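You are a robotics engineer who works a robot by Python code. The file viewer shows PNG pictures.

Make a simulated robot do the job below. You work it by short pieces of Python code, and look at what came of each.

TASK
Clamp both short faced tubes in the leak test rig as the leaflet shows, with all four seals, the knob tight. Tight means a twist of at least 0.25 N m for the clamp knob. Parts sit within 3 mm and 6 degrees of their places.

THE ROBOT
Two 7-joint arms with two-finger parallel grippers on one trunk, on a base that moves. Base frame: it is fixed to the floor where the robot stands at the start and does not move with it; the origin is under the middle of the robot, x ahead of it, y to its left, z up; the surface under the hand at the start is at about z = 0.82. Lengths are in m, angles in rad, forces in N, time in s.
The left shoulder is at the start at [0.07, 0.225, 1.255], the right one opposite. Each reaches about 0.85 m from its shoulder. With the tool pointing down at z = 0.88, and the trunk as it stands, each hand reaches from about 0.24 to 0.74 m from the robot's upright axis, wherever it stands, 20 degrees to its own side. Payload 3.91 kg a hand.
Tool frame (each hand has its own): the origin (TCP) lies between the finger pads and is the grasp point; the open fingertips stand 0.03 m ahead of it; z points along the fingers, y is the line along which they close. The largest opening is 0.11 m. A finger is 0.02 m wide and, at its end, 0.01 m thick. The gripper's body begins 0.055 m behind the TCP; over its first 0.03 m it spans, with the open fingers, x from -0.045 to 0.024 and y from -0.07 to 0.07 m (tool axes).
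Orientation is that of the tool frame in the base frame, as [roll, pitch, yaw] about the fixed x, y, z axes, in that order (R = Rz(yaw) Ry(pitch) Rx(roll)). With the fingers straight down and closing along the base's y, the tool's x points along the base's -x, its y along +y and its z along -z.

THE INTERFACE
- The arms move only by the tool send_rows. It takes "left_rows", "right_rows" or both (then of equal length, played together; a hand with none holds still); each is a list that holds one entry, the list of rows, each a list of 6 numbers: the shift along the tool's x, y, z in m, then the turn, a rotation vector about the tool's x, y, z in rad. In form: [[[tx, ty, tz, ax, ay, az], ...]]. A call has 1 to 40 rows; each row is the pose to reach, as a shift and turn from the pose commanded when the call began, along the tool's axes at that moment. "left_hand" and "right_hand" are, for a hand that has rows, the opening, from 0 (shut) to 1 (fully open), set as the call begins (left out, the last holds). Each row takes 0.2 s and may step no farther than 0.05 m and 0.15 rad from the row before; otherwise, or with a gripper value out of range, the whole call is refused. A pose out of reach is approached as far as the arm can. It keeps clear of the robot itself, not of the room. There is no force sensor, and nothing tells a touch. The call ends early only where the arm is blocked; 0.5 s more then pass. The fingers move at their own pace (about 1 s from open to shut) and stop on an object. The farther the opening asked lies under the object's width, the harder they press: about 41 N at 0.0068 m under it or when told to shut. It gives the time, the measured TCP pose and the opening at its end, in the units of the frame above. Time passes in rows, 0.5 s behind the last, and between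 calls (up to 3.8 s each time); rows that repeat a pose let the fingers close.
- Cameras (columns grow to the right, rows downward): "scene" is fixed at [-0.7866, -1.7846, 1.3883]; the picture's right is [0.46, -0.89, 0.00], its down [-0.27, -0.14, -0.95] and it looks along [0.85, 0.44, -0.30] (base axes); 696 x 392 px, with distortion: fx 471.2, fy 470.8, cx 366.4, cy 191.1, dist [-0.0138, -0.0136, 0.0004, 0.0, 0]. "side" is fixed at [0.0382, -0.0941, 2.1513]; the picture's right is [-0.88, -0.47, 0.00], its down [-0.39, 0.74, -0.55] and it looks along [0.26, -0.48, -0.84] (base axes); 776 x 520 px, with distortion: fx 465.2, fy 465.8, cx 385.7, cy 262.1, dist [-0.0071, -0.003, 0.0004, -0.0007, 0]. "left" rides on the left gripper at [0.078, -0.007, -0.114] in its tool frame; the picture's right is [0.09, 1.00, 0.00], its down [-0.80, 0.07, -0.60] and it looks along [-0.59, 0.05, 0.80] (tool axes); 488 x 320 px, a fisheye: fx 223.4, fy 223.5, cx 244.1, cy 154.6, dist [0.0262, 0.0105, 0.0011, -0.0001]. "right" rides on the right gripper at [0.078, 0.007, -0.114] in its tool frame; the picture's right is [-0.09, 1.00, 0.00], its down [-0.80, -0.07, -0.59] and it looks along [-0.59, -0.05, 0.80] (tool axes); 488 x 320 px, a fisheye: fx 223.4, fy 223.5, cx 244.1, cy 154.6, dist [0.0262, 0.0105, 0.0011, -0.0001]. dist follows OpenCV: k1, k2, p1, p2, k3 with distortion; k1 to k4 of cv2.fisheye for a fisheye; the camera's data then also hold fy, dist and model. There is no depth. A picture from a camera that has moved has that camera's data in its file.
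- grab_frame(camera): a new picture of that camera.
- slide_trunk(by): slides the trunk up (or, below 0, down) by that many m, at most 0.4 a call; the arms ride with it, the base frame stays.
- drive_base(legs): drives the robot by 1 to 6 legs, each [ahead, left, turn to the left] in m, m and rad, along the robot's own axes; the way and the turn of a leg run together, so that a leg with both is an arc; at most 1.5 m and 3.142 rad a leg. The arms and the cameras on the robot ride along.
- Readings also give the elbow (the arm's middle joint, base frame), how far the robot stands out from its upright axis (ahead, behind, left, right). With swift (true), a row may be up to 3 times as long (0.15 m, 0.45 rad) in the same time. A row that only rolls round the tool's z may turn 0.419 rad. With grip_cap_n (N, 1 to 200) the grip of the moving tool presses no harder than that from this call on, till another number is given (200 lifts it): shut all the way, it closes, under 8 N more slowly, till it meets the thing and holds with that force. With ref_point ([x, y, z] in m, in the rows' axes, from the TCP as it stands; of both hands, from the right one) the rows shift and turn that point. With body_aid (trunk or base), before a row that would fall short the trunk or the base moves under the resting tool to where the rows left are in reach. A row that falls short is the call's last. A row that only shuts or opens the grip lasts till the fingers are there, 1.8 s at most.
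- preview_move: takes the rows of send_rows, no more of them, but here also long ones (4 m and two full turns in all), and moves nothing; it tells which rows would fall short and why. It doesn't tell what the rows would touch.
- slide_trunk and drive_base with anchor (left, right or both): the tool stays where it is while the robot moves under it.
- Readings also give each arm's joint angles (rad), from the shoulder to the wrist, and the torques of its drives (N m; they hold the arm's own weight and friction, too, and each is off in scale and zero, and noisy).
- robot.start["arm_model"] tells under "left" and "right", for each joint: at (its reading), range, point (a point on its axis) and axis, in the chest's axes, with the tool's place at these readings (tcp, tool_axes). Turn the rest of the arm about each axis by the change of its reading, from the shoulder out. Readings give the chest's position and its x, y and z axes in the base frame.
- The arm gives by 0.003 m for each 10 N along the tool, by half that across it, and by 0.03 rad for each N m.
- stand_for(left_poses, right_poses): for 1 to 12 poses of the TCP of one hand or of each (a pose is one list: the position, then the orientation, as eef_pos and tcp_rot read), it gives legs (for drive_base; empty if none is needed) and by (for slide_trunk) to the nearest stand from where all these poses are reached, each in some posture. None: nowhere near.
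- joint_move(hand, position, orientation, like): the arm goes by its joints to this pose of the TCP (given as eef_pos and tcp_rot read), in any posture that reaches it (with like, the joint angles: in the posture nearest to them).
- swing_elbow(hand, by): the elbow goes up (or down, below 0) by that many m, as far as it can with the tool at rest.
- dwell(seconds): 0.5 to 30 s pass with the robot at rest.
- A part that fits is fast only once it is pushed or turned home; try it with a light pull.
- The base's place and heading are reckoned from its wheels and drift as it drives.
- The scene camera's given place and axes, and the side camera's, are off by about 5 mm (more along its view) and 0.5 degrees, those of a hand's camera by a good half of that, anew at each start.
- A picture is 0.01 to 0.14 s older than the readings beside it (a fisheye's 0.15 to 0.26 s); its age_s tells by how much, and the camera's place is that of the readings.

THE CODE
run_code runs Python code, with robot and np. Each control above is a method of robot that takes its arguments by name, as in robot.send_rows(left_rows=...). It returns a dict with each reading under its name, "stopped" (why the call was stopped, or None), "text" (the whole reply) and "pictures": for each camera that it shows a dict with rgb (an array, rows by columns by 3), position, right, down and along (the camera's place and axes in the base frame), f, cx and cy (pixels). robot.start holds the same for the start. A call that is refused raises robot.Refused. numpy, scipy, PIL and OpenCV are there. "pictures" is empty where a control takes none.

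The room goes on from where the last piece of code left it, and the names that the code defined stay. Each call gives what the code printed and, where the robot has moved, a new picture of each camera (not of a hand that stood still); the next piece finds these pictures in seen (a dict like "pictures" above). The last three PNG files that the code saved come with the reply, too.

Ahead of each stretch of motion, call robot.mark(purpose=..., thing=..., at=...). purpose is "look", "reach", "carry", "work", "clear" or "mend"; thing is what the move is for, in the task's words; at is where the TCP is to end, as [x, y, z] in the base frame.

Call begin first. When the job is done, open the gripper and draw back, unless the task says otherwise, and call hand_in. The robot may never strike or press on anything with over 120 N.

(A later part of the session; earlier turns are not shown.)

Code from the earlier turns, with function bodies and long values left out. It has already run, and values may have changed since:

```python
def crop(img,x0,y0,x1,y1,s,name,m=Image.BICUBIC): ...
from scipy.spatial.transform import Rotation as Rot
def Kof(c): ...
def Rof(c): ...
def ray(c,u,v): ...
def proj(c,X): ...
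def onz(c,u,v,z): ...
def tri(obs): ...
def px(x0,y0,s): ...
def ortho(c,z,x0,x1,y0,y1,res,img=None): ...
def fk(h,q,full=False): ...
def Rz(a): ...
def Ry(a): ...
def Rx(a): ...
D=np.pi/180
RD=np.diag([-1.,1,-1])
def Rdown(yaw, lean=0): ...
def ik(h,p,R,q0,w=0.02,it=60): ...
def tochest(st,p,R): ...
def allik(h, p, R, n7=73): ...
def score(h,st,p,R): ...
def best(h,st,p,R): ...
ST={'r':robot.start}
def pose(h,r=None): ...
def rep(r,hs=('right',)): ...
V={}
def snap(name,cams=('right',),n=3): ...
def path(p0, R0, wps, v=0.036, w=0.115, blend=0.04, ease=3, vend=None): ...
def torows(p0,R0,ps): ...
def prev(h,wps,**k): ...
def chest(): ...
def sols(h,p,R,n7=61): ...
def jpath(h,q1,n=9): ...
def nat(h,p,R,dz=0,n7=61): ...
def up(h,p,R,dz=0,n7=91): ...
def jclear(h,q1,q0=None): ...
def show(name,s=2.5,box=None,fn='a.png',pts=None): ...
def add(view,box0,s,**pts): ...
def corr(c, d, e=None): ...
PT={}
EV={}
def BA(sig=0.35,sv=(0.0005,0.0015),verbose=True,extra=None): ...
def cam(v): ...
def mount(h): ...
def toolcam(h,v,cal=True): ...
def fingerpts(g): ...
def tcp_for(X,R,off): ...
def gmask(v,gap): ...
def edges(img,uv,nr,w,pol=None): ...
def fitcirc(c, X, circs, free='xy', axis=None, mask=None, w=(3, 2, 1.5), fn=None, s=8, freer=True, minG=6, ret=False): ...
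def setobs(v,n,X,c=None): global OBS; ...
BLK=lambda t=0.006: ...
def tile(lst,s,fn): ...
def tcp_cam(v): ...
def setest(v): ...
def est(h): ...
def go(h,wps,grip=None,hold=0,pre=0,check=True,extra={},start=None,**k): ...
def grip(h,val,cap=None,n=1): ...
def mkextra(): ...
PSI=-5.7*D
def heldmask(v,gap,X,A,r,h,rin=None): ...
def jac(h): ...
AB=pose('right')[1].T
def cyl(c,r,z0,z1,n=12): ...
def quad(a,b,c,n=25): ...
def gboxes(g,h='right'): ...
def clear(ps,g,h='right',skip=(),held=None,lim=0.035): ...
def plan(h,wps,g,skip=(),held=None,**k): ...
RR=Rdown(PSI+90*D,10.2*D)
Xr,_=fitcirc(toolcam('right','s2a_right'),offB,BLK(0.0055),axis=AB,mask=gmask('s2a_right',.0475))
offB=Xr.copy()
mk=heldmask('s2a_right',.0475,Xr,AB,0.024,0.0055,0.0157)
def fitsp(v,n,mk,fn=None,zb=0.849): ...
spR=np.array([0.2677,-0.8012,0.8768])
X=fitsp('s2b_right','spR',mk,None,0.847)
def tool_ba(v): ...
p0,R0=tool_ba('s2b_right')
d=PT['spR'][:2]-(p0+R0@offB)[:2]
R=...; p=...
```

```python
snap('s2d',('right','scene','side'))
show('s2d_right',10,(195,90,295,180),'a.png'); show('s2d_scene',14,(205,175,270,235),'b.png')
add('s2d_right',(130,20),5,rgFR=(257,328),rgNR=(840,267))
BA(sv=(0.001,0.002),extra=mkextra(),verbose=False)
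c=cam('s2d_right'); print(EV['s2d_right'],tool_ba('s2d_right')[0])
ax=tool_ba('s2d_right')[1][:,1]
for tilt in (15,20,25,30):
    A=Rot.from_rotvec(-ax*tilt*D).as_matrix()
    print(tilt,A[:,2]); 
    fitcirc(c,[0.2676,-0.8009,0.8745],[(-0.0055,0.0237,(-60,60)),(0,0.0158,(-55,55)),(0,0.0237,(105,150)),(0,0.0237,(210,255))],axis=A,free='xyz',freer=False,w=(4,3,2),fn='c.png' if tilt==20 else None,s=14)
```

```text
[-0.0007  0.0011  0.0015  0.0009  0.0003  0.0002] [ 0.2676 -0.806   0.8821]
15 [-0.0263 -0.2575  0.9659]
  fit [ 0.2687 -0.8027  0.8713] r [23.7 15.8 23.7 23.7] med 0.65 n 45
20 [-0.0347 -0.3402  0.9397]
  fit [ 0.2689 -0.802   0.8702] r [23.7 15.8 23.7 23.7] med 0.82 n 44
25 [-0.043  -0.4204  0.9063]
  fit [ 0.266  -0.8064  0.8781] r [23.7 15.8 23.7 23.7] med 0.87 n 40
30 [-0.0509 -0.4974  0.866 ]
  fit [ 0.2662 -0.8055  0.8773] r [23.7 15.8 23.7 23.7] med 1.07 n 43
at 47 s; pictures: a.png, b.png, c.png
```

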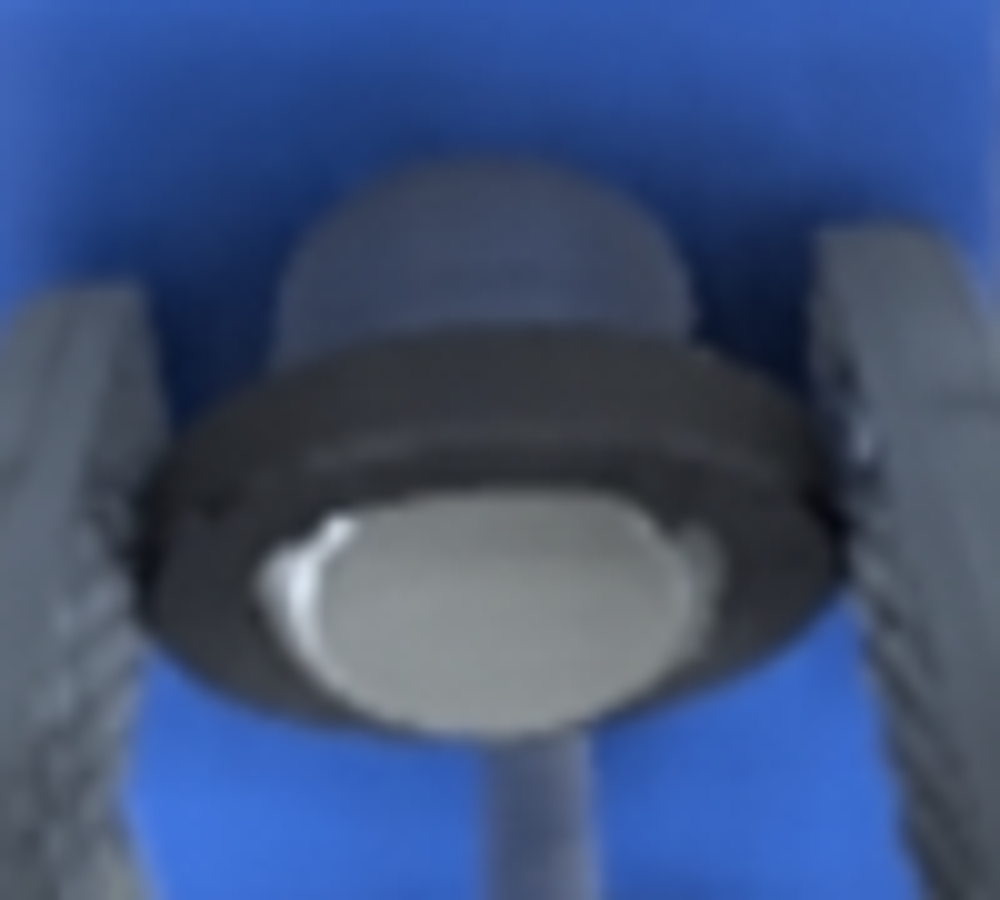

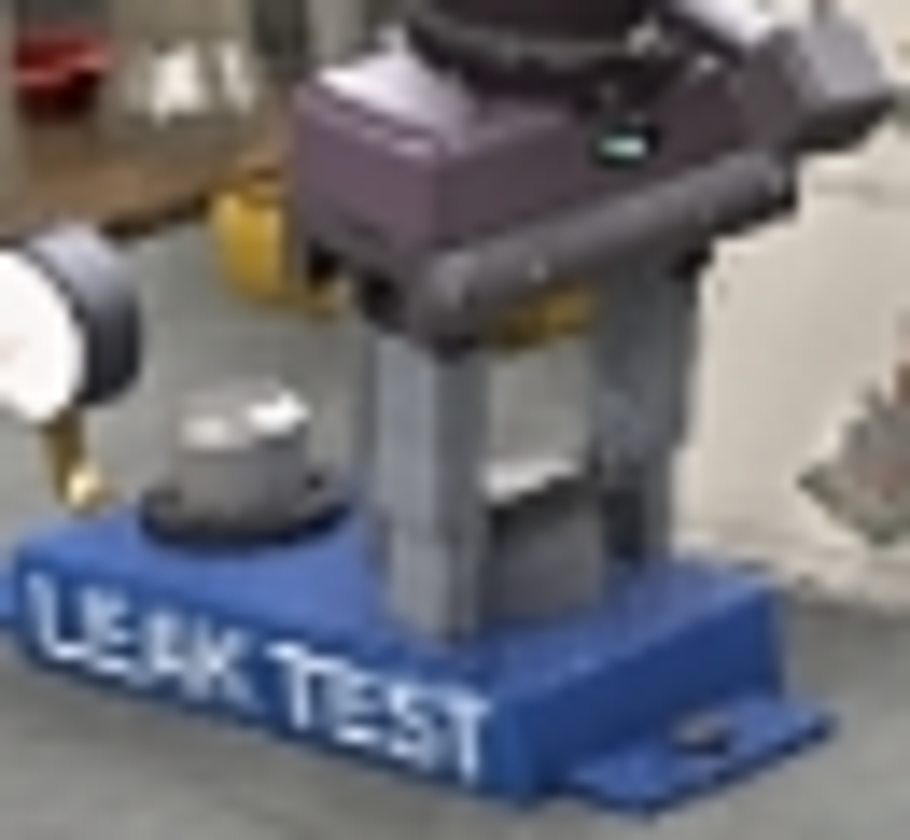

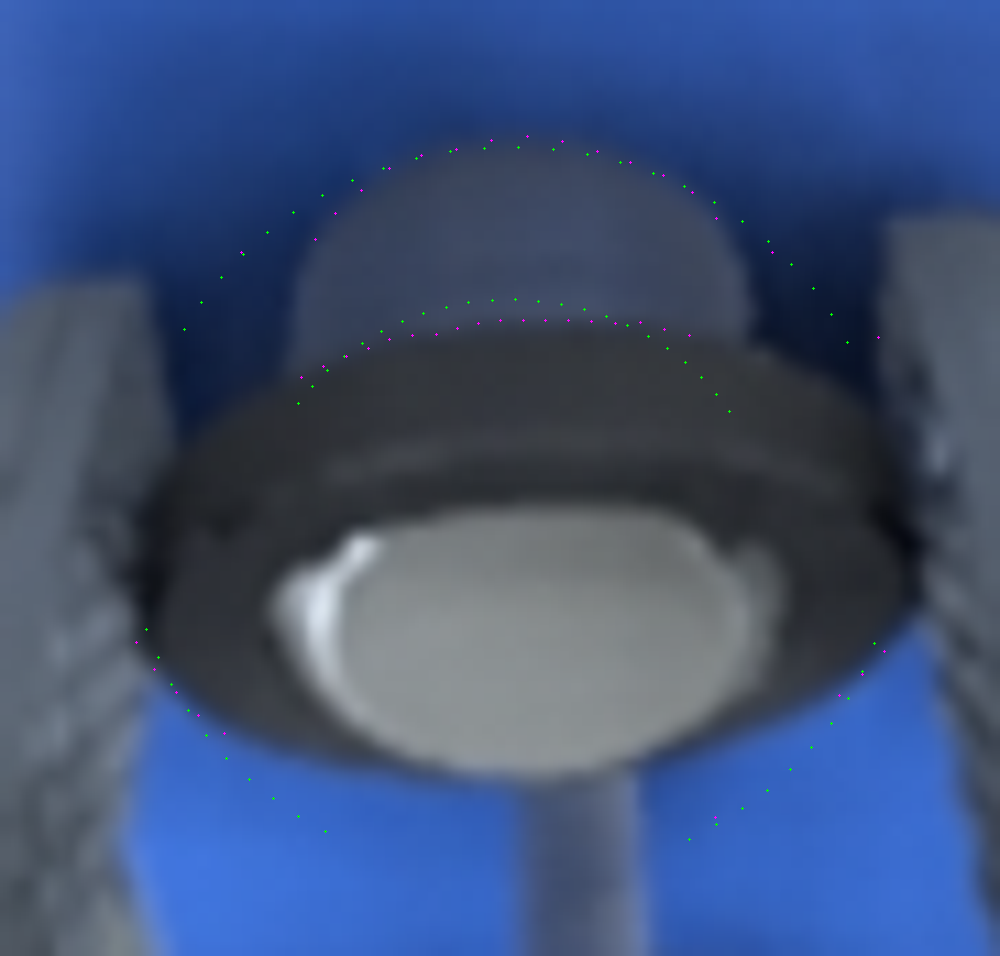

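```python
for tilt in (12,15,18,21,24):
    A=Rot.from_rotvec(ax*tilt*D).as_matrix()
    print(tilt,A[:,2]); 
    fitcirc(c,[0.2676,-0.8009,0.8745],[(-0.0055,0.0237,(-60,60)),(0,0.0158,(-55,55)),(0,0.0237,(105,150)),(0,0.0237,(210,255))],axis=A,free='xyz',freer=False,w=(4,3,2),fn='c.png' if tilt==18 else None,s=14)
```

```text
12 [0.021  0.2068 0.9781]
  fit [ 0.2701 -0.7929  0.8679] r [23.7 15.8 23.7 23.7] med 0.96 n 63
15 [0.0261 0.2575 0.9659]
  fit [ 0.2692 -0.7967  0.8717] r [23.7 15.8 23.7 23.7] med 0.75 n 68
18 [0.0311 0.3074 0.9511]
  fit [ 0.2687 -0.7998  0.8749] r [23.7 15.8 23.7 23.7] med 0.66 n 67
21 [0.036  0.3565 0.9336]
  fit [ 0.2669 -0.8051  0.8808] r [23.7 15.8 23.7 23.7] med 0.52 n 67
24 [0.0409 0.4047 0.9136]
  fit [ 0.2668 -0.8079  0.883 ] r [23.7 15.8 23.7 23.7] med 0.64 n 66
at 47 s; pictures: c.png
```

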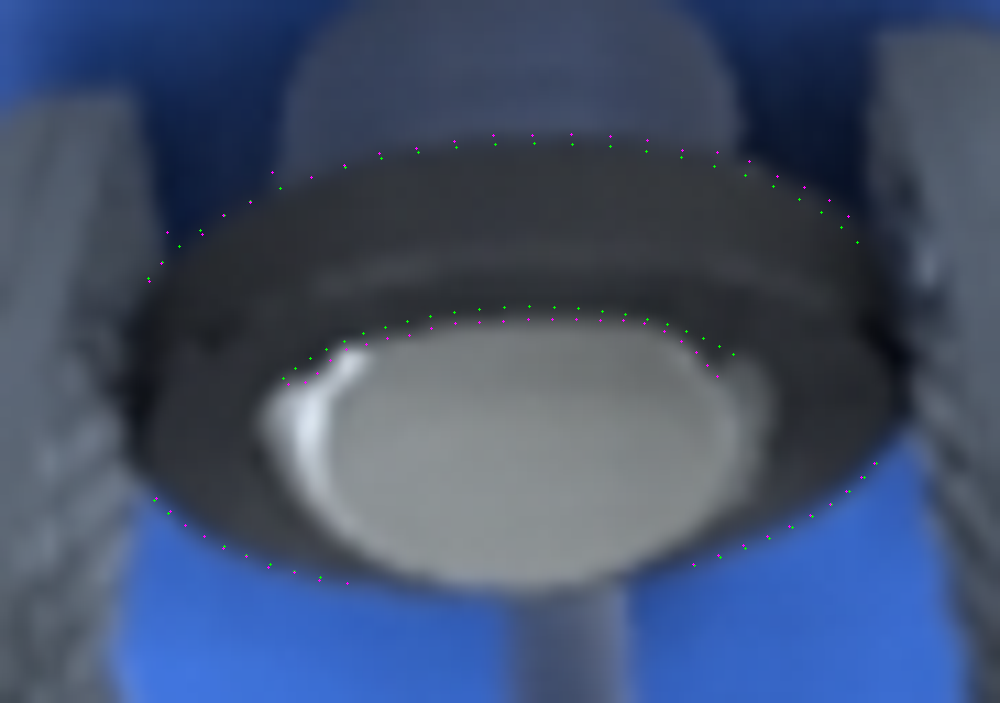

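```python
pa,Ra=tool_ba('s2d_right'); Xc=np.array([0.2677,-0.8010,0.8760]); offC=Ra.T@(Xc-pa); print(offC)
Rn=Ra@Ry(-18*D); print(Rn[:,2])
robot.mark(purpose='mend',thing='level the cocked black seal on the right spigot',at=tcp_for(Xc+[0,0,0.001],Rn,offC).tolist())
pc_,Rc_=ST['aim_right']
ps=[]
for t,dz in ((0.0,0.0),(0.15,0.001),(0.4,0.002),(0.65,0.002),(0.88,0.0015),(1,0.001)):
    R=Ra@Ry(-18*D*t); ps.append((tcp_for(Xc+[0,0,dz],R,offC),R))
rows=torows(pc_,Rc_,ps); print(robot.preview_move(right_rows=[rows])['text'],clear(ps,0.048))
r=robot.send_rows(right_rows=[rows]); rep(r); ST['aim_right']=ps[-1]; print(pose('right')[0]-ps[-1][0])
snap('s2e',('right',)); show('s2e_right',10,(195,90,295,180),'a.png')
```

```text
[-0.0038  0.0003  0.0069]
[ 0.0449  0.4672 -0.883 ]
every row is in reach {'stud': (0.013, 'body', 0)}
t 48.1 stopped None chest [0.0239, -0.245, 1.4387] base [0.0223, -0.2447, 0.0]
right [0.2675, -0.8089, 0.8812] [3.141, 0.493, -1.669] gap 0.0474 
  q [0.286, 1.206, -1.129, 0.773, -0.916, 0.719, -0.415] tq [6.93, 15.03, 3.93, -0.31, -0.22, 0.82, -0.04] el [0.1323, -0.7435, 1.3249]
[ 0.0001 -0.0013 -0.0001]
at 48 s; pictures: scene, right, side, a.png
```

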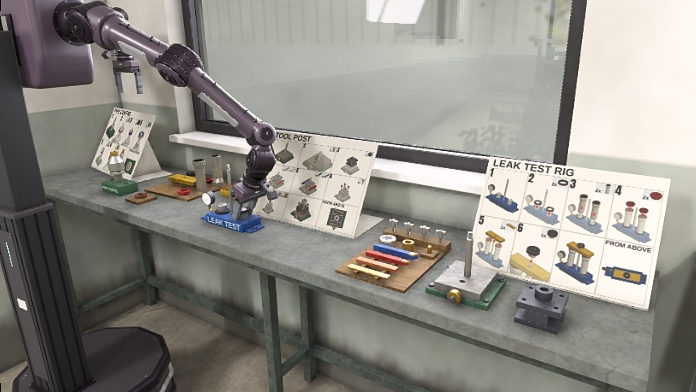

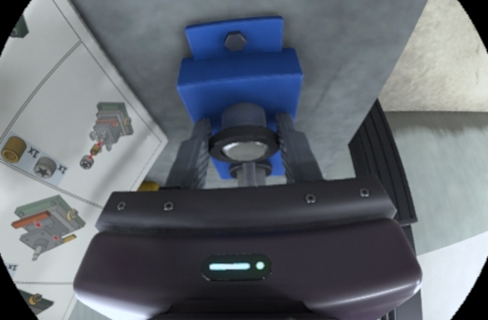

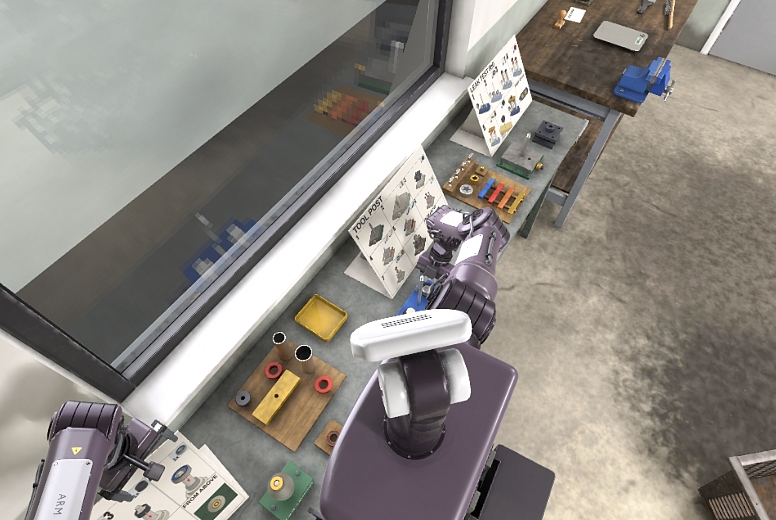

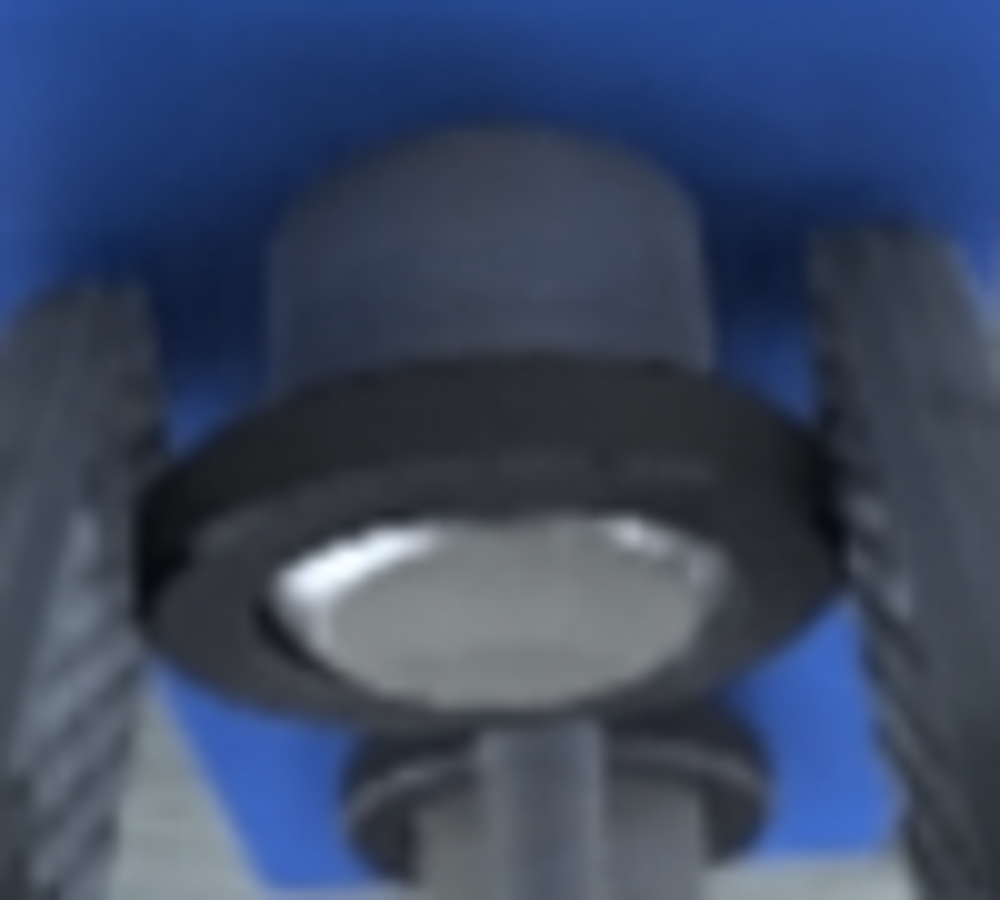

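```python
snap('s2e',('right',)); c=cam('s2e_right'); ax=pose('right')[1][:,1]
for tilt in (-3,0,3,6,9,12):
    A=Rot.from_rotvec(ax*tilt*D).as_matrix()
    print(tilt,end=''); 
    fitcirc(c,[0.2676,-0.8009,0.877],[(-0.006,0.0237,(-70,70)),(0,0.0237,(100,150)),(0,0.0237,(210,260))],axis=A,free='xyz',freer=False,w=(4,3,2),fn='c.png' if tilt==3 else None,s=14)
fitcirc(c,PT['spR'],[(0,0.0125,'far'),(-0.029,0.0153,'near')],free='xyz',freer=False,fn='b.png',s=14)
```

```text
-3  fit [ 0.2677 -0.7983  0.8755] r [23.7 23.7 23.7] med 0.44 n 41
0  fit [ 0.2679 -0.8004  0.876 ] r [23.7 23.7 23.7] med 0.33 n 51
3  fit [ 0.2682 -0.8027  0.8766] r [23.7 23.7 23.7] med 0.36 n 51
6  fit [ 0.268  -0.8064  0.8782] r [23.7 23.7 23.7] med 0.5 n 50
9  fit [ 0.2677 -0.8067  0.8784] r [23.7 23.7 23.7] med 1.19 n 50
12  fit [ 0.2678 -0.7967  0.8767] r [23.7 23.7 23.7] med 0.34 n 43
  fit [ 0.267  -0.8053  0.8794] r [12.5 15.3] med 0.13 n 62
at 48 s; pictures: c.png, b.png
```

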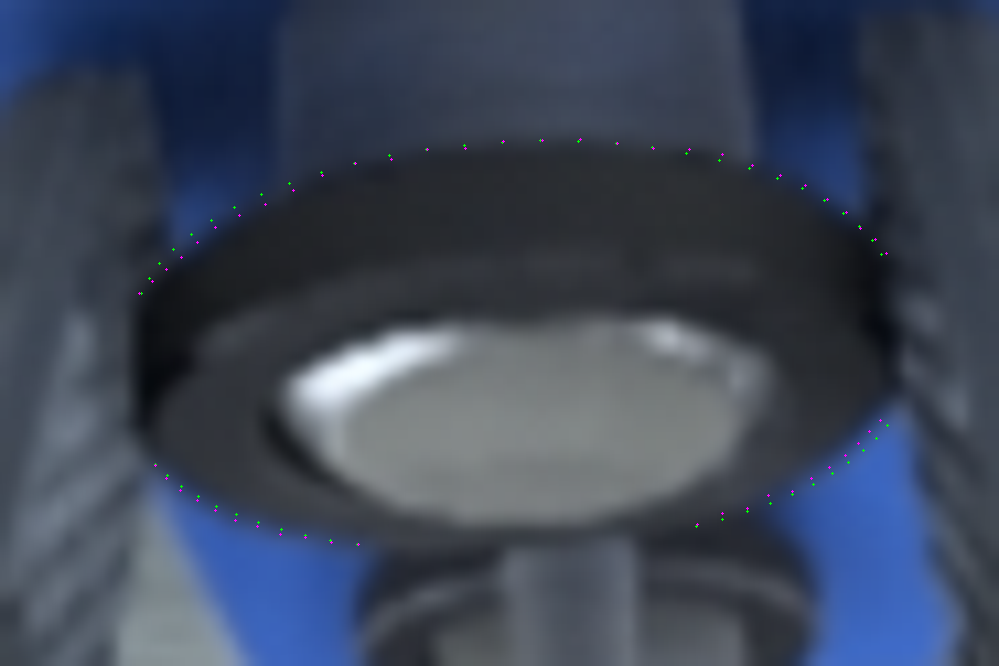

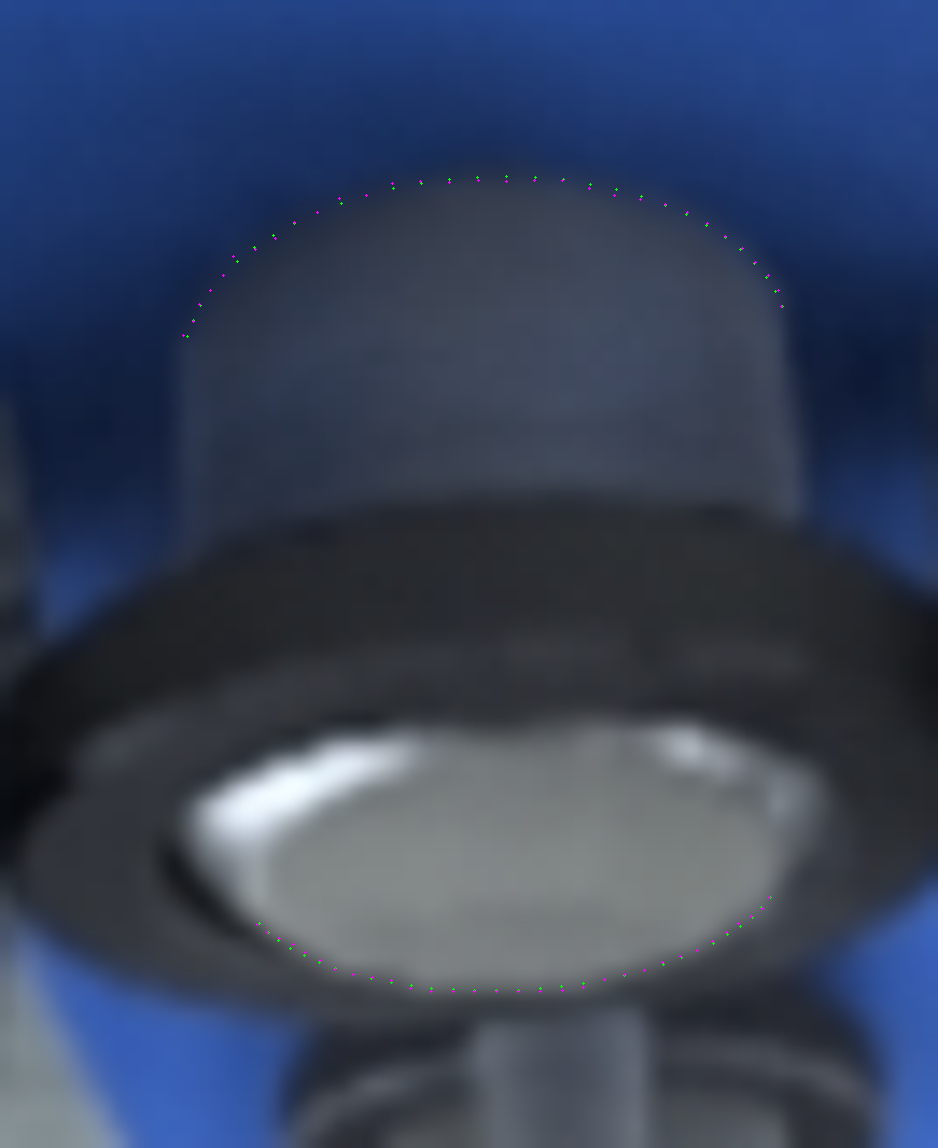

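```python
r=grip('right',0.062/0.11,n=1)
```

```text
t 48.9 stopped None chest [0.0246, -0.2444, 1.4402] base [0.0223, -0.2447, 0.0]
right [0.2705, -0.8092, 0.8808] [-3.141, 0.495, -1.667] gap 0.062 
  q [0.304, 1.197, -1.143, 0.756, -0.923, 0.726, -0.422] tq [3.42, 15.48, 2.24, -1.1, -0.69, -0.02, 0.03] el [0.1368, -0.7413, 1.3243]
at 49 s; pictures: scene, right, side
```

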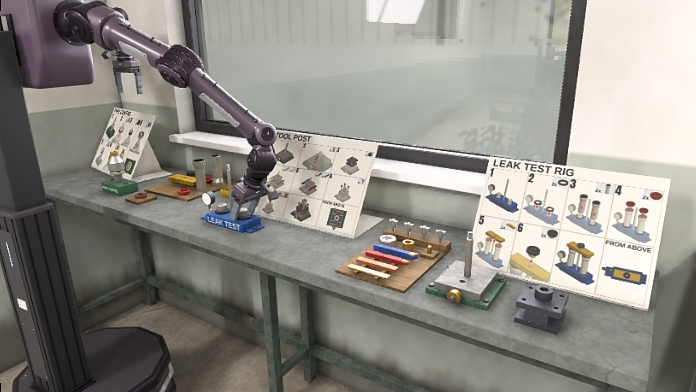

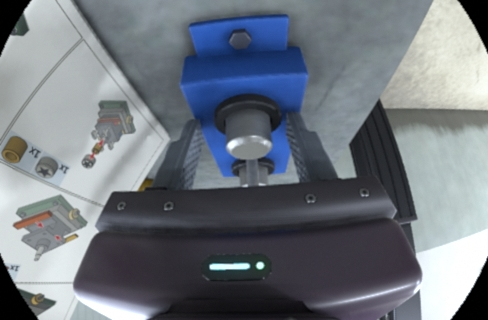

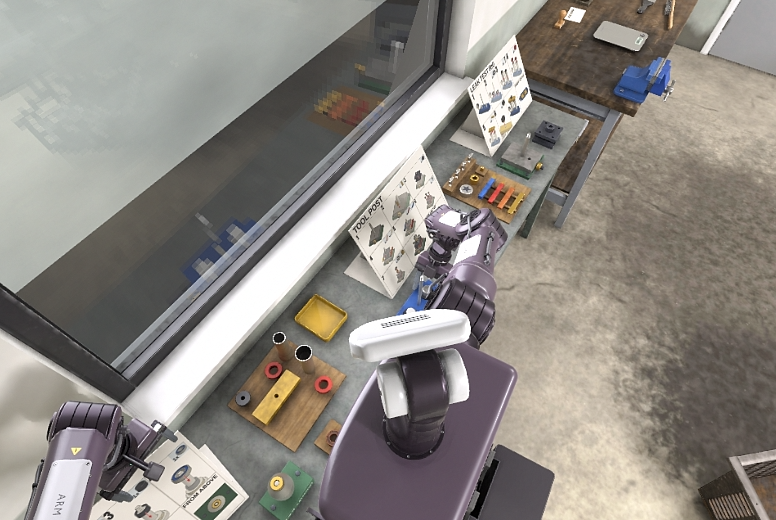

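```python
snap('s2f',('right','scene')); show('s2f_right',10,(195,80,295,180),'a.png'); show('s2f_scene',14,(205,175,270,235),'b.png')
```

```text
at 49 s; pictures: a.png, b.png
```

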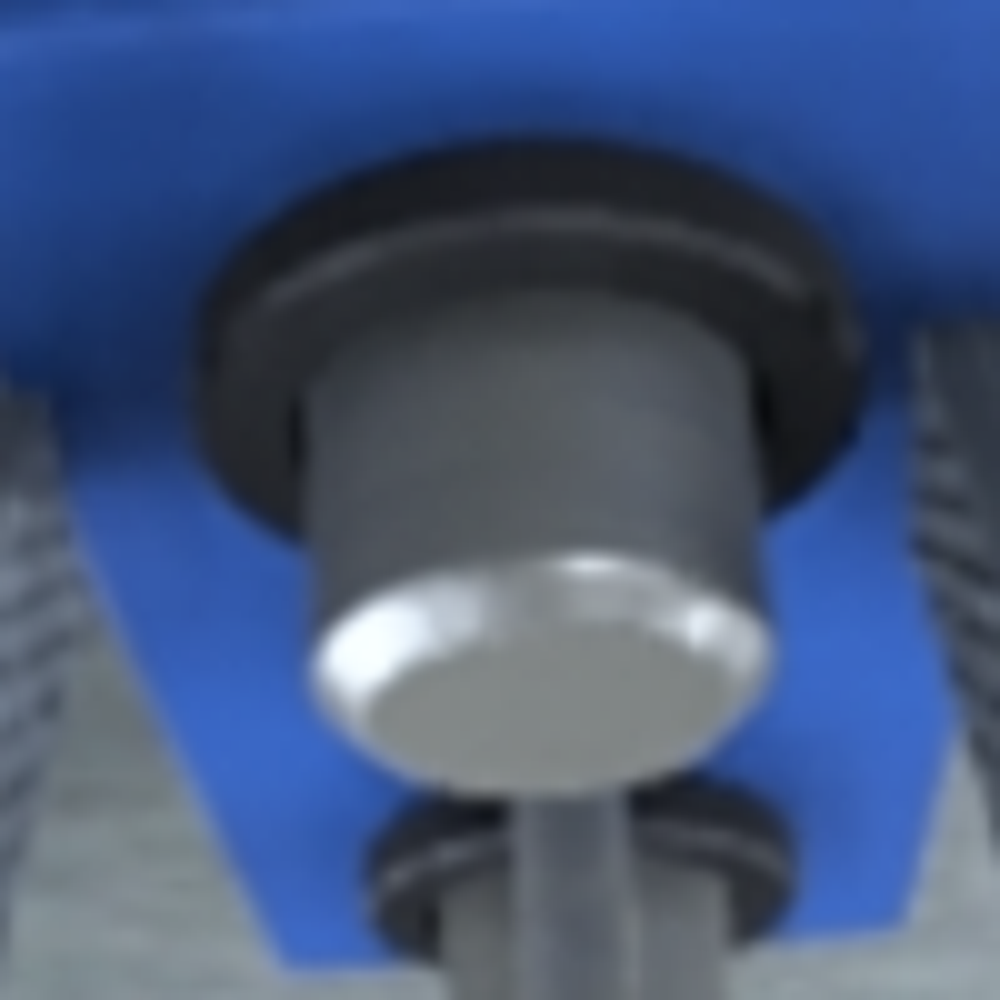

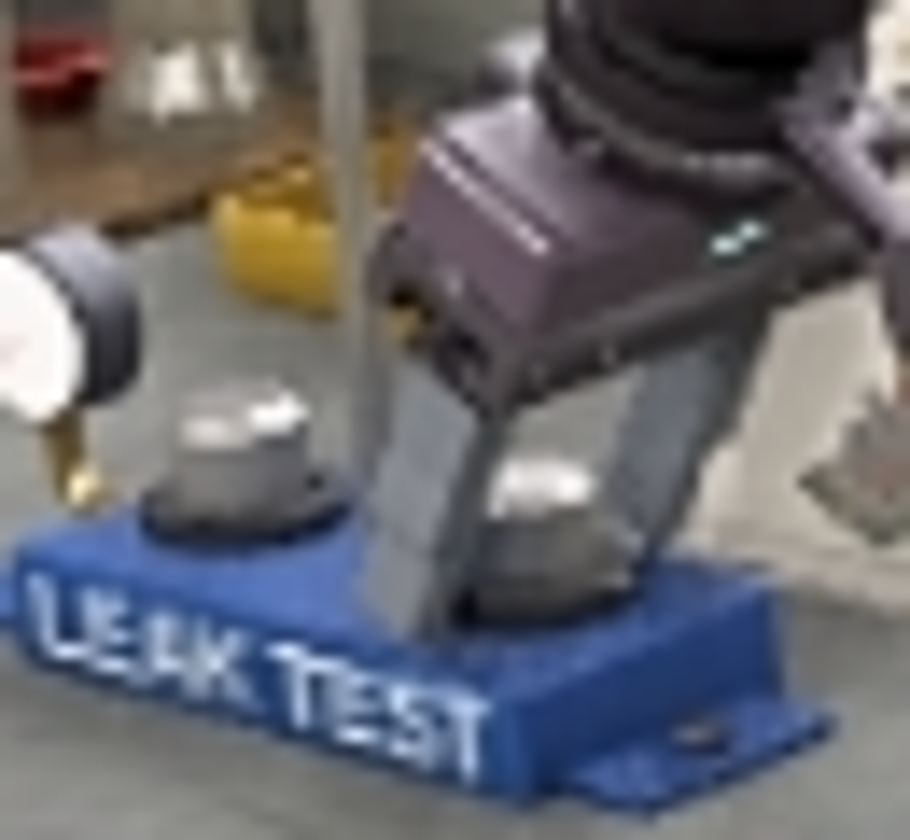

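```python
W=(-.58,-.58,-.58); Wp=(.58,.58,.58)
for v,gap in (('b1a_right',.0634),('w1_right',.0634),('drv_right',.11),('start_right',.11),('b2a_right',.062)):
    for n,ri in (('tA',0.0195),('tB',0.0145)):
        print(v,n,end=''); X,rs=fitcirc(cam(v),PT[n],[(0,ri,'all',Wp)],mask=gmask(v,gap),fn=None)
print('bottoms')
show('b2a_right',7,(0,90,130,270),'a.png',pts=np.array([[*PT[n][:2],z]+r*np.array([np.cos(a),np.sin(a),0]) for n,z,r in (('tA',0.830,0.018),('tA',0.9467,0.0225),('tB',0.830,0.0225),('tB',0.9467,0.018)) for a in np.arange(0,6.28,0.2)]))
YT=-55*D; RT=Rdown(YT)
p0,R0=est('right')
tA=PT['tA']
def prevlong(h,wps,**k):
    p0,R0=est(h); ps=path(p0,R0,wps,v=0.07,w=0.25,ease=1); ps=ps[:40]
    print(len(ps),robot.preview_move(**{h+'_rows':[torows(p0,R0,ps)]})['text'])
back=[([tA[0],tA[1],0.955],RT,0.001),([tA[0],tA[1],1.02],RT),([0.30,-0.56,1.02],RT),([0.20,-0.74,1.02],RT),([0.267,-0.801,1.02],RT,0.01),([0.267,-0.801,0.975],RT)]
w1=[(p0+[-0.005,-0.03,0.06],R0,0.04),([0.17,-0.80,0.96],Rdown(40*D,12*D),0.05),([0.18,-0.66,0.98],Rdown(0*D,8*D),0.06),([0.36,-0.48,1.02],Rdown(-40*D,0),0.06),([tA[0],tA[1],1.0],RT)]
w2=[(p0+[0,-0.03,0.07],R0,0.04),([0.27,-0.82,1.08],Rdown(60*D,8*D),0.06),([0.38,-0.55,1.07],Rdown(0*D,0),0.06),([tA[0],tA[1],1.0],RT)]
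for w in (w1,w2):
    plan('right',w,0.062); prevlong('right',w+back)
```

```text
b1a_right tA  fit [ 0.4664 -0.423   0.9468] r [20.29] med 0.15 n 73
b1a_right tB  fit [ 0.5515 -0.428   0.9467] r [13.69] med 0.06 n 44
w1_right tA  fit [ 0.4659 -0.4204  0.9468] r [19.96] med 0.08 n 73
w1_right tB  fit [ 0.5506 -0.4244  0.9467] r [13.37] med 0.05 n 32
drv_right tA  fit [ 0.466  -0.4202  0.9468] r [20.38] med 0.11 n 73
drv_right tB  fit [ 0.551  -0.4254  0.9467] r [14.14] med 0.07 n 73
start_right tA  fit [ 0.4665 -0.4214  0.9468] r [20.01] med 0.08 n 73
start_right tB  fit [ 0.5512 -0.426   0.9467] r [13.85] med 0.08 n 73
b2a_right tA  fit [ 0.4665 -0.4197  0.9468] r [18.9] med 0.14 n 55
b2a_right tB  fit [ 0.5493 -0.4251  0.9467] r [14.39] med 0.32 n 73
bottoms
27 rows; 65 {'tubeA': (0.023, 't2', 64)} right hand would fall short: row 23, 24, 25, 26, 27 (row 23: joint 5, 7 at its end (1 is at the shoulder); short by 0.035 m and 0.087 rad; another posture of the arm reaches the last pose; with body_aid the robot looks for a place from which the rows are in reach)
21 right hand would fall short: row 11, 12, 13, 14, 15, 16 (row 11: joint 5, 7 at its end (1 is at the shoulder); short by 0.067 m and 0.175 rad; another posture of the arm reaches the last pose; with body_aid the robot looks for a place from which the rows are in reach)
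27 rows; 60 {'stud': (0.028, 't1', 18), 'tubeA': (0.023, 't2', 59)} right hand would fall short: row 24, 25, 26, 27 (row 24: joint 5, 7 at its end (1 is at the shoulder); short by 0.018 m and 0.105 rad; another posture of the arm reaches the last pose; with body_aid the robot looks for a place from which the rows are in reach)
21 right hand would fall short: row 11, 12, 13, 14, 15, 16, 17 (row 11: joint 5, 7 at its end (1 is at the shoulder); short by 0.027 m and 0.157 rad; another posture of the arm reaches the last pose; with body_aid the robot looks for a place from which the rows are in reach)
at 49 s; pictures: scene, side, a.png
```

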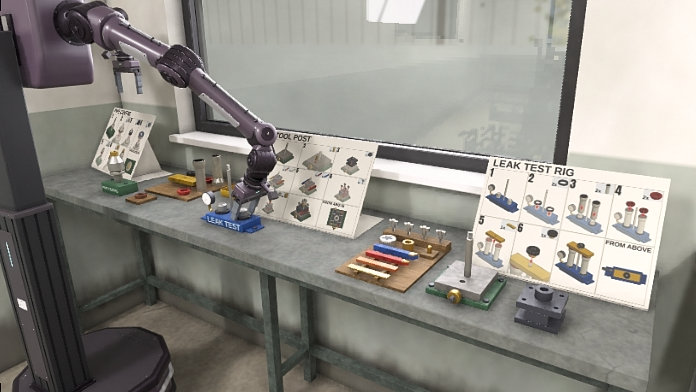

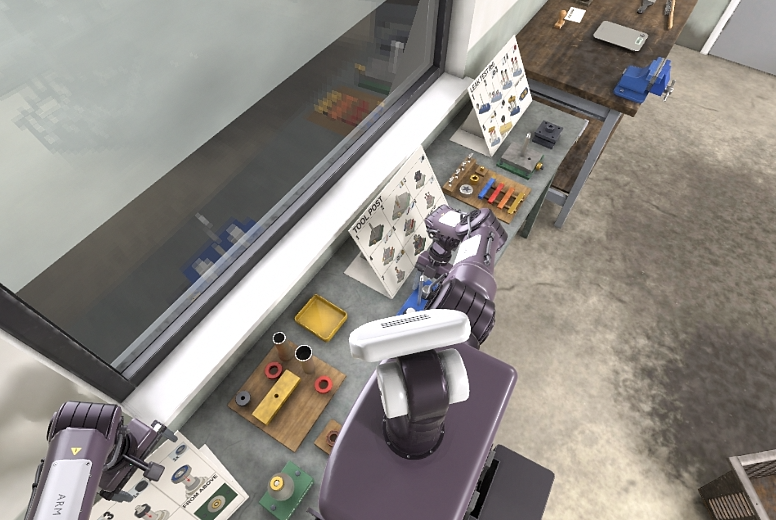

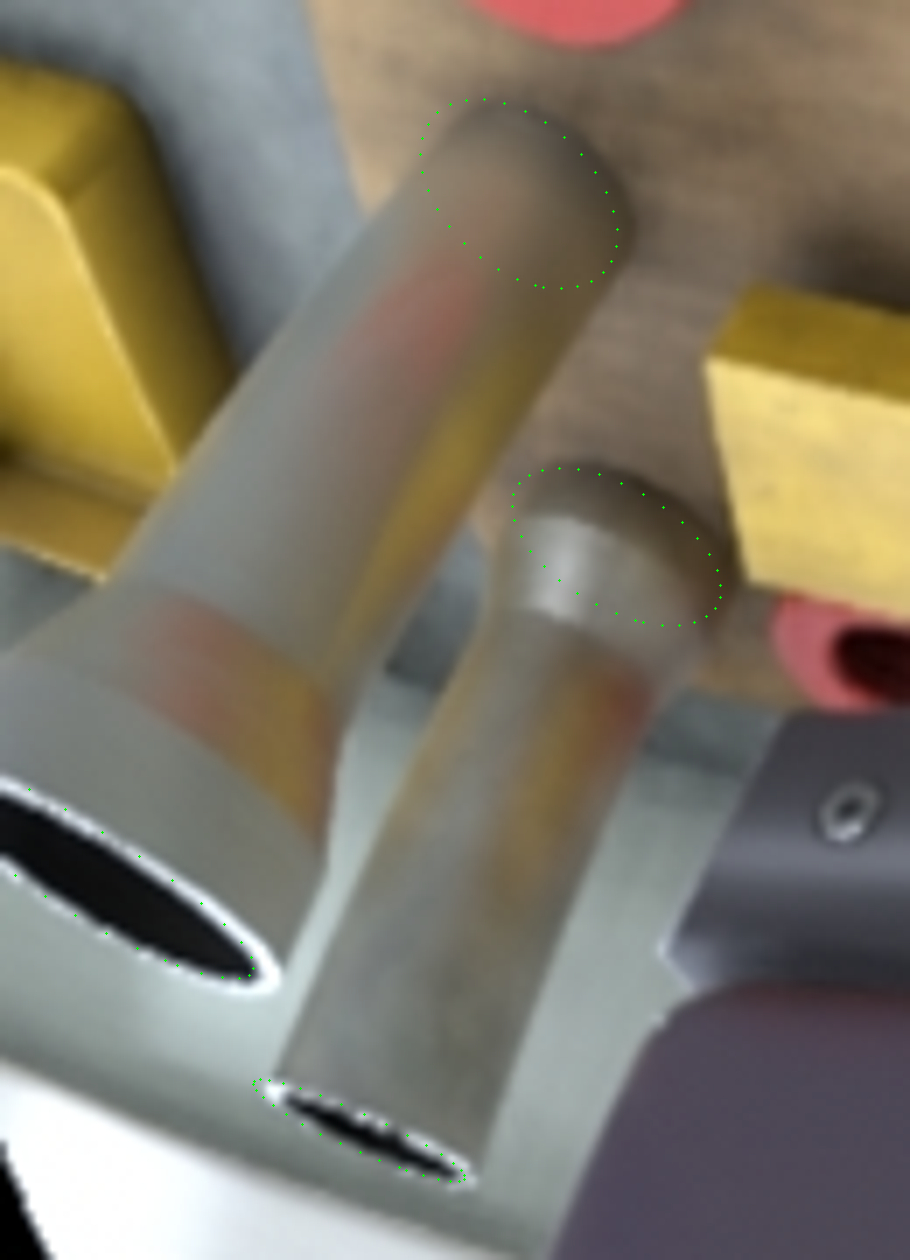

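```python
for yaw in (84,60,45):
    RT=Rdown(yaw*D); RE=Rdown(PSI+90*D) if yaw==84 else RT
    back=[([tA[0],tA[1],0.955],RT,0.001),([tA[0],tA[1],1.02],RT),([0.30,-0.60,1.04],RT),([0.20,-0.74,1.02],RT),([0.267,-0.801,1.02],RE,0.01),([0.267,-0.801,0.975],RE)]
    w2=[(p0+[0,-0.03,0.07],R0,0.04),([0.275,-0.825,1.095],Rdown(80*D,8*D),0.05),([0.38,-0.55,1.07],RT,0.06),([tA[0],tA[1],1.0],RT)]
    print(yaw); plan('right',w2,0.062); prevlong('right',w2+back)
```

```text
84
21 rows; 56 {'tubeA': (0.023, 't1', 55), 'tubeB': (0.033, 't2', 55)} every row is in reach
19 every row is in reach
60
21 rows; 56 {'tubeA': (0.023, 't1', 55), 'tubeB': (0.035, 't2', 55)} every row is in reach
19 every row is in reach
45
21 rows; 56 {'tubeA': (0.024, 't2', 55)} every row is in reach
19 every row is in reach
at 49 s; pictures: scene, side
```

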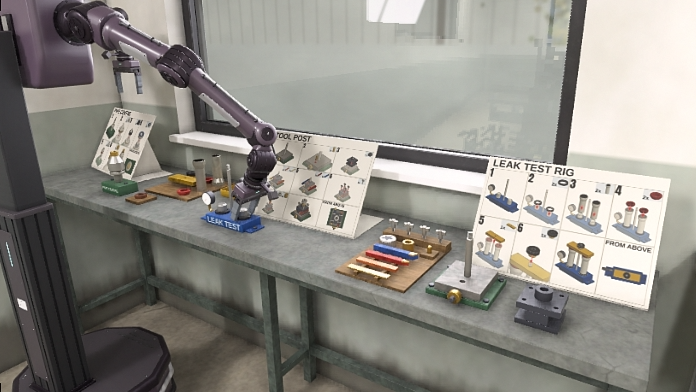

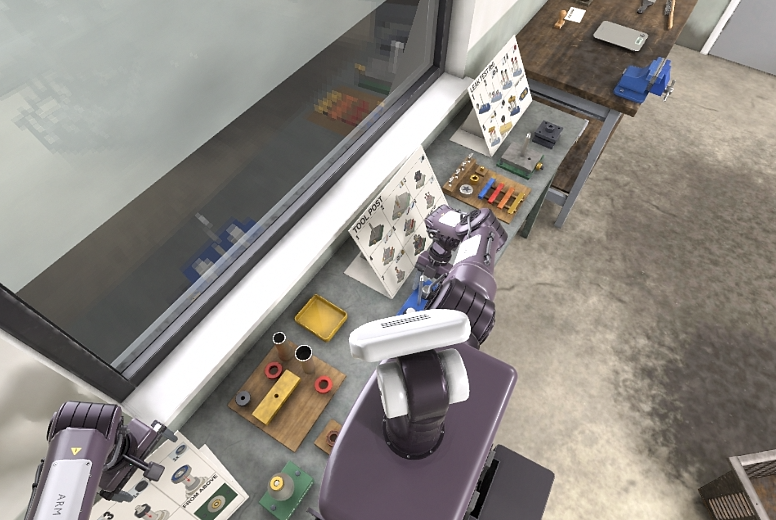

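```python
RT=Rdown(60*D); tA=np.array([0.4661,-0.4213,0.9468])
robot.mark(purpose='reach',thing='upright tube',at=[tA[0],tA[1],0.954])
w2=[(p0+[-0.002,-0.03,0.07],R0,0.04),([0.275,-0.825,1.095],Rdown(80*D,8*D),0.05),([0.42,-0.50,1.05],RT,0.06),([tA[0],tA[1],0.995],RT)]
plan('right',w2,0.068)
r=go('right',w2,grip=0.068/0.11)
```

```text
21 rows; 56 {'stud': (0.035, 't1', 23), 'tubeA': (0.02, 't1', 55), 'tubeB': (0.03, 't2', 55)} every row is in reach
t 53.6 stopped None chest [0.027, -0.2424, 1.4388] base [0.0223, -0.2447, 0.0]
right [0.4661, -0.4189, 0.9934] [3.139, 0.001, -2.099] gap 0.0679 
  q [1.108, 0.714, -1.536, 1.623, -1.306, -0.36, 1.382] tq [14.08, 2.18, 7.36, 3.38, -0.01, -0.14, -0.06] el [0.3064, -0.6478, 1.3332]
  rows 21 err mm [ 0.   2.4 -1.6] deg [ 0.12  0.1  -0.26]
at 54 s; pictures: scene, right, side
```

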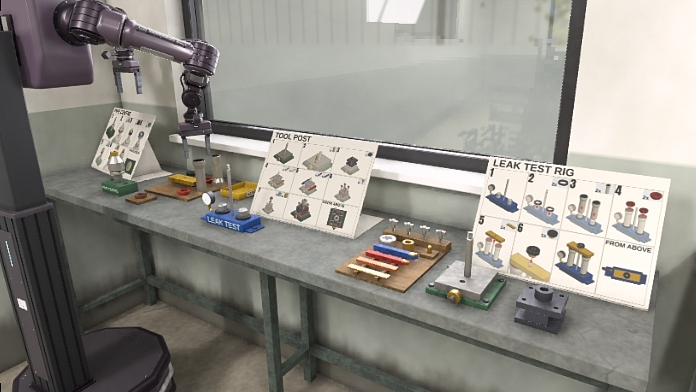

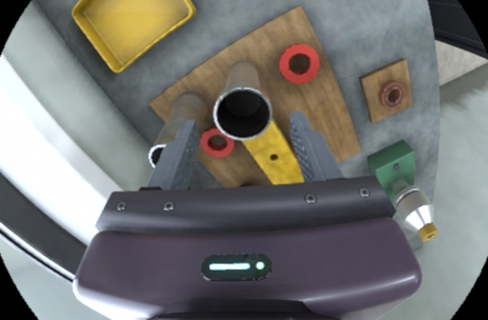

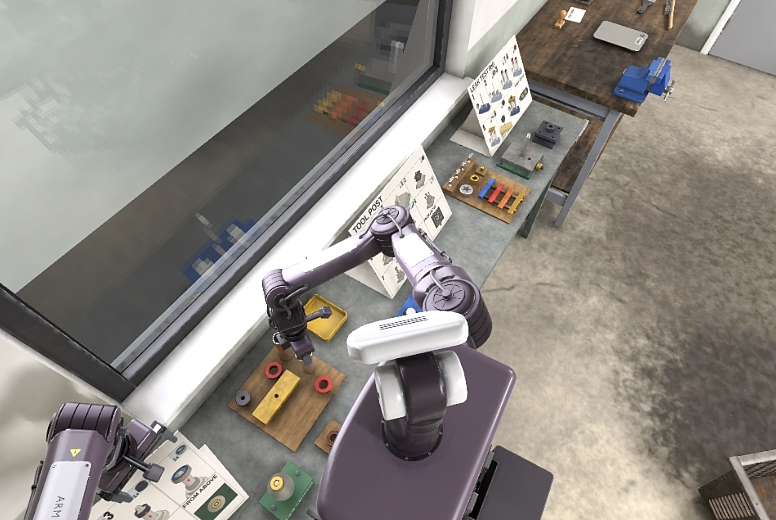

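```python
snap('tAa',('right',)); show('tAa_right',4,(90,0,420,220),'a.png')
X,rs=fitcirc(cam('tAa_right'),tA,[(0,0.0205,'all',Wp),(0,0.0235,'all',W)],mask=gmask('tAa_right',.068),fn='b.png',s=12)
print(tcp_cam('tAa_right')[0])
```

```text
fit [ 0.4662 -0.4198  0.9468] r [21.24 23.85] med 0.11 n 140
[ 0.4666 -0.4184  0.9939]
at 54 s; pictures: a.png, b.png
```

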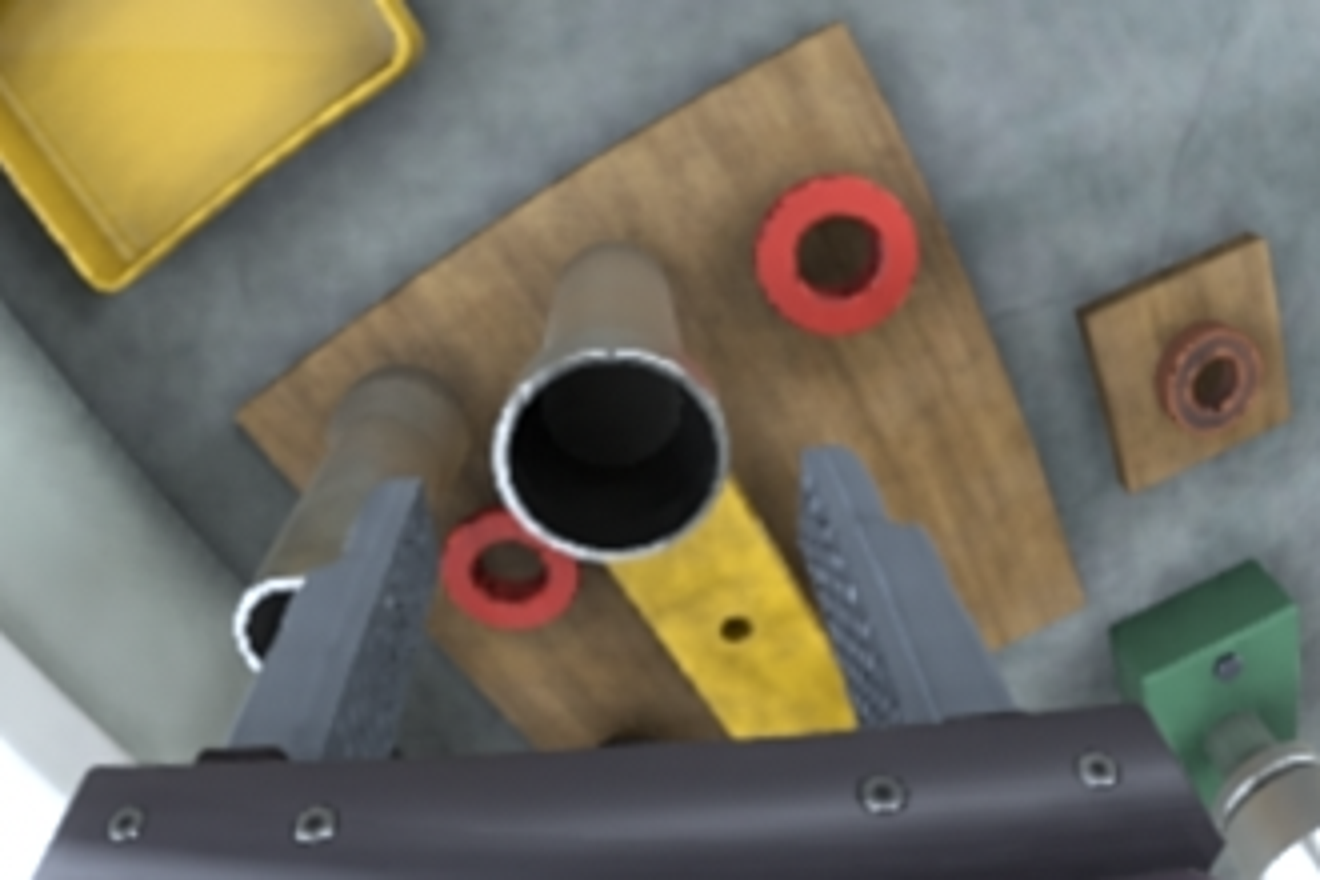

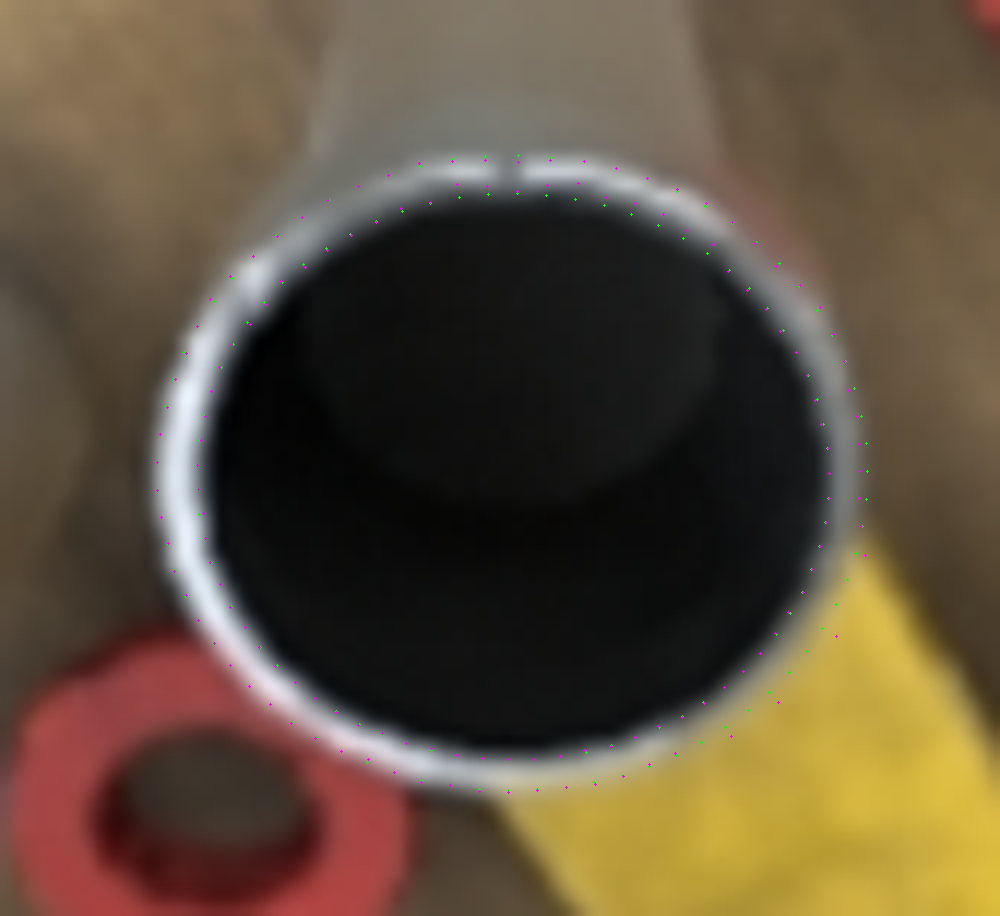

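```python
setobs('tAa_right','tA',X)
add('tAa_right',(90,0),4,hole=(735,628),bd1=(843,22))
Xa=X.copy(); pc,Rc_=tcp_cam('tAa_right')
r=go('right',[([Xa[0],Xa[1],0.9555],RT)],start=(pc,Rc_),v=0.016,ease=2)
snap('tAb',('right',))
Xt,rs=fitcirc(toolcam('right','tAb_right'),[0,0,0.010],[(0,0.0212,'all',Wp),(0,0.0238,'all',W)],axis=RD,free='xyz',freer=False,mask=gmask('tAb_right',.068),fn='b.png',s=12)
```

```text
t 55.4 stopped None chest [0.0272, -0.2423, 1.4388] base [0.0223, -0.2447, 0.0]
right [0.466, -0.4229, 0.9546] [-3.137, -0.003, -2.098] gap 0.0679 
  q [1.049, 0.686, -1.566, 1.534, -1.211, -0.391, 1.306] tq [14.25, 2.18, 6.91, 3.48, -0.06, -0.13, 0.0] el [0.3026, -0.6425, 1.3175]
  rows 4 err mm [-0.2 -3.1 -0.9] deg [-0.28 -0.14 -0.21]
  fit [-0.0009  0.0013  0.0072] r [21.2 23.8] med 0.15 n 136
at 55 s; pictures: scene, right, side, b.png
```

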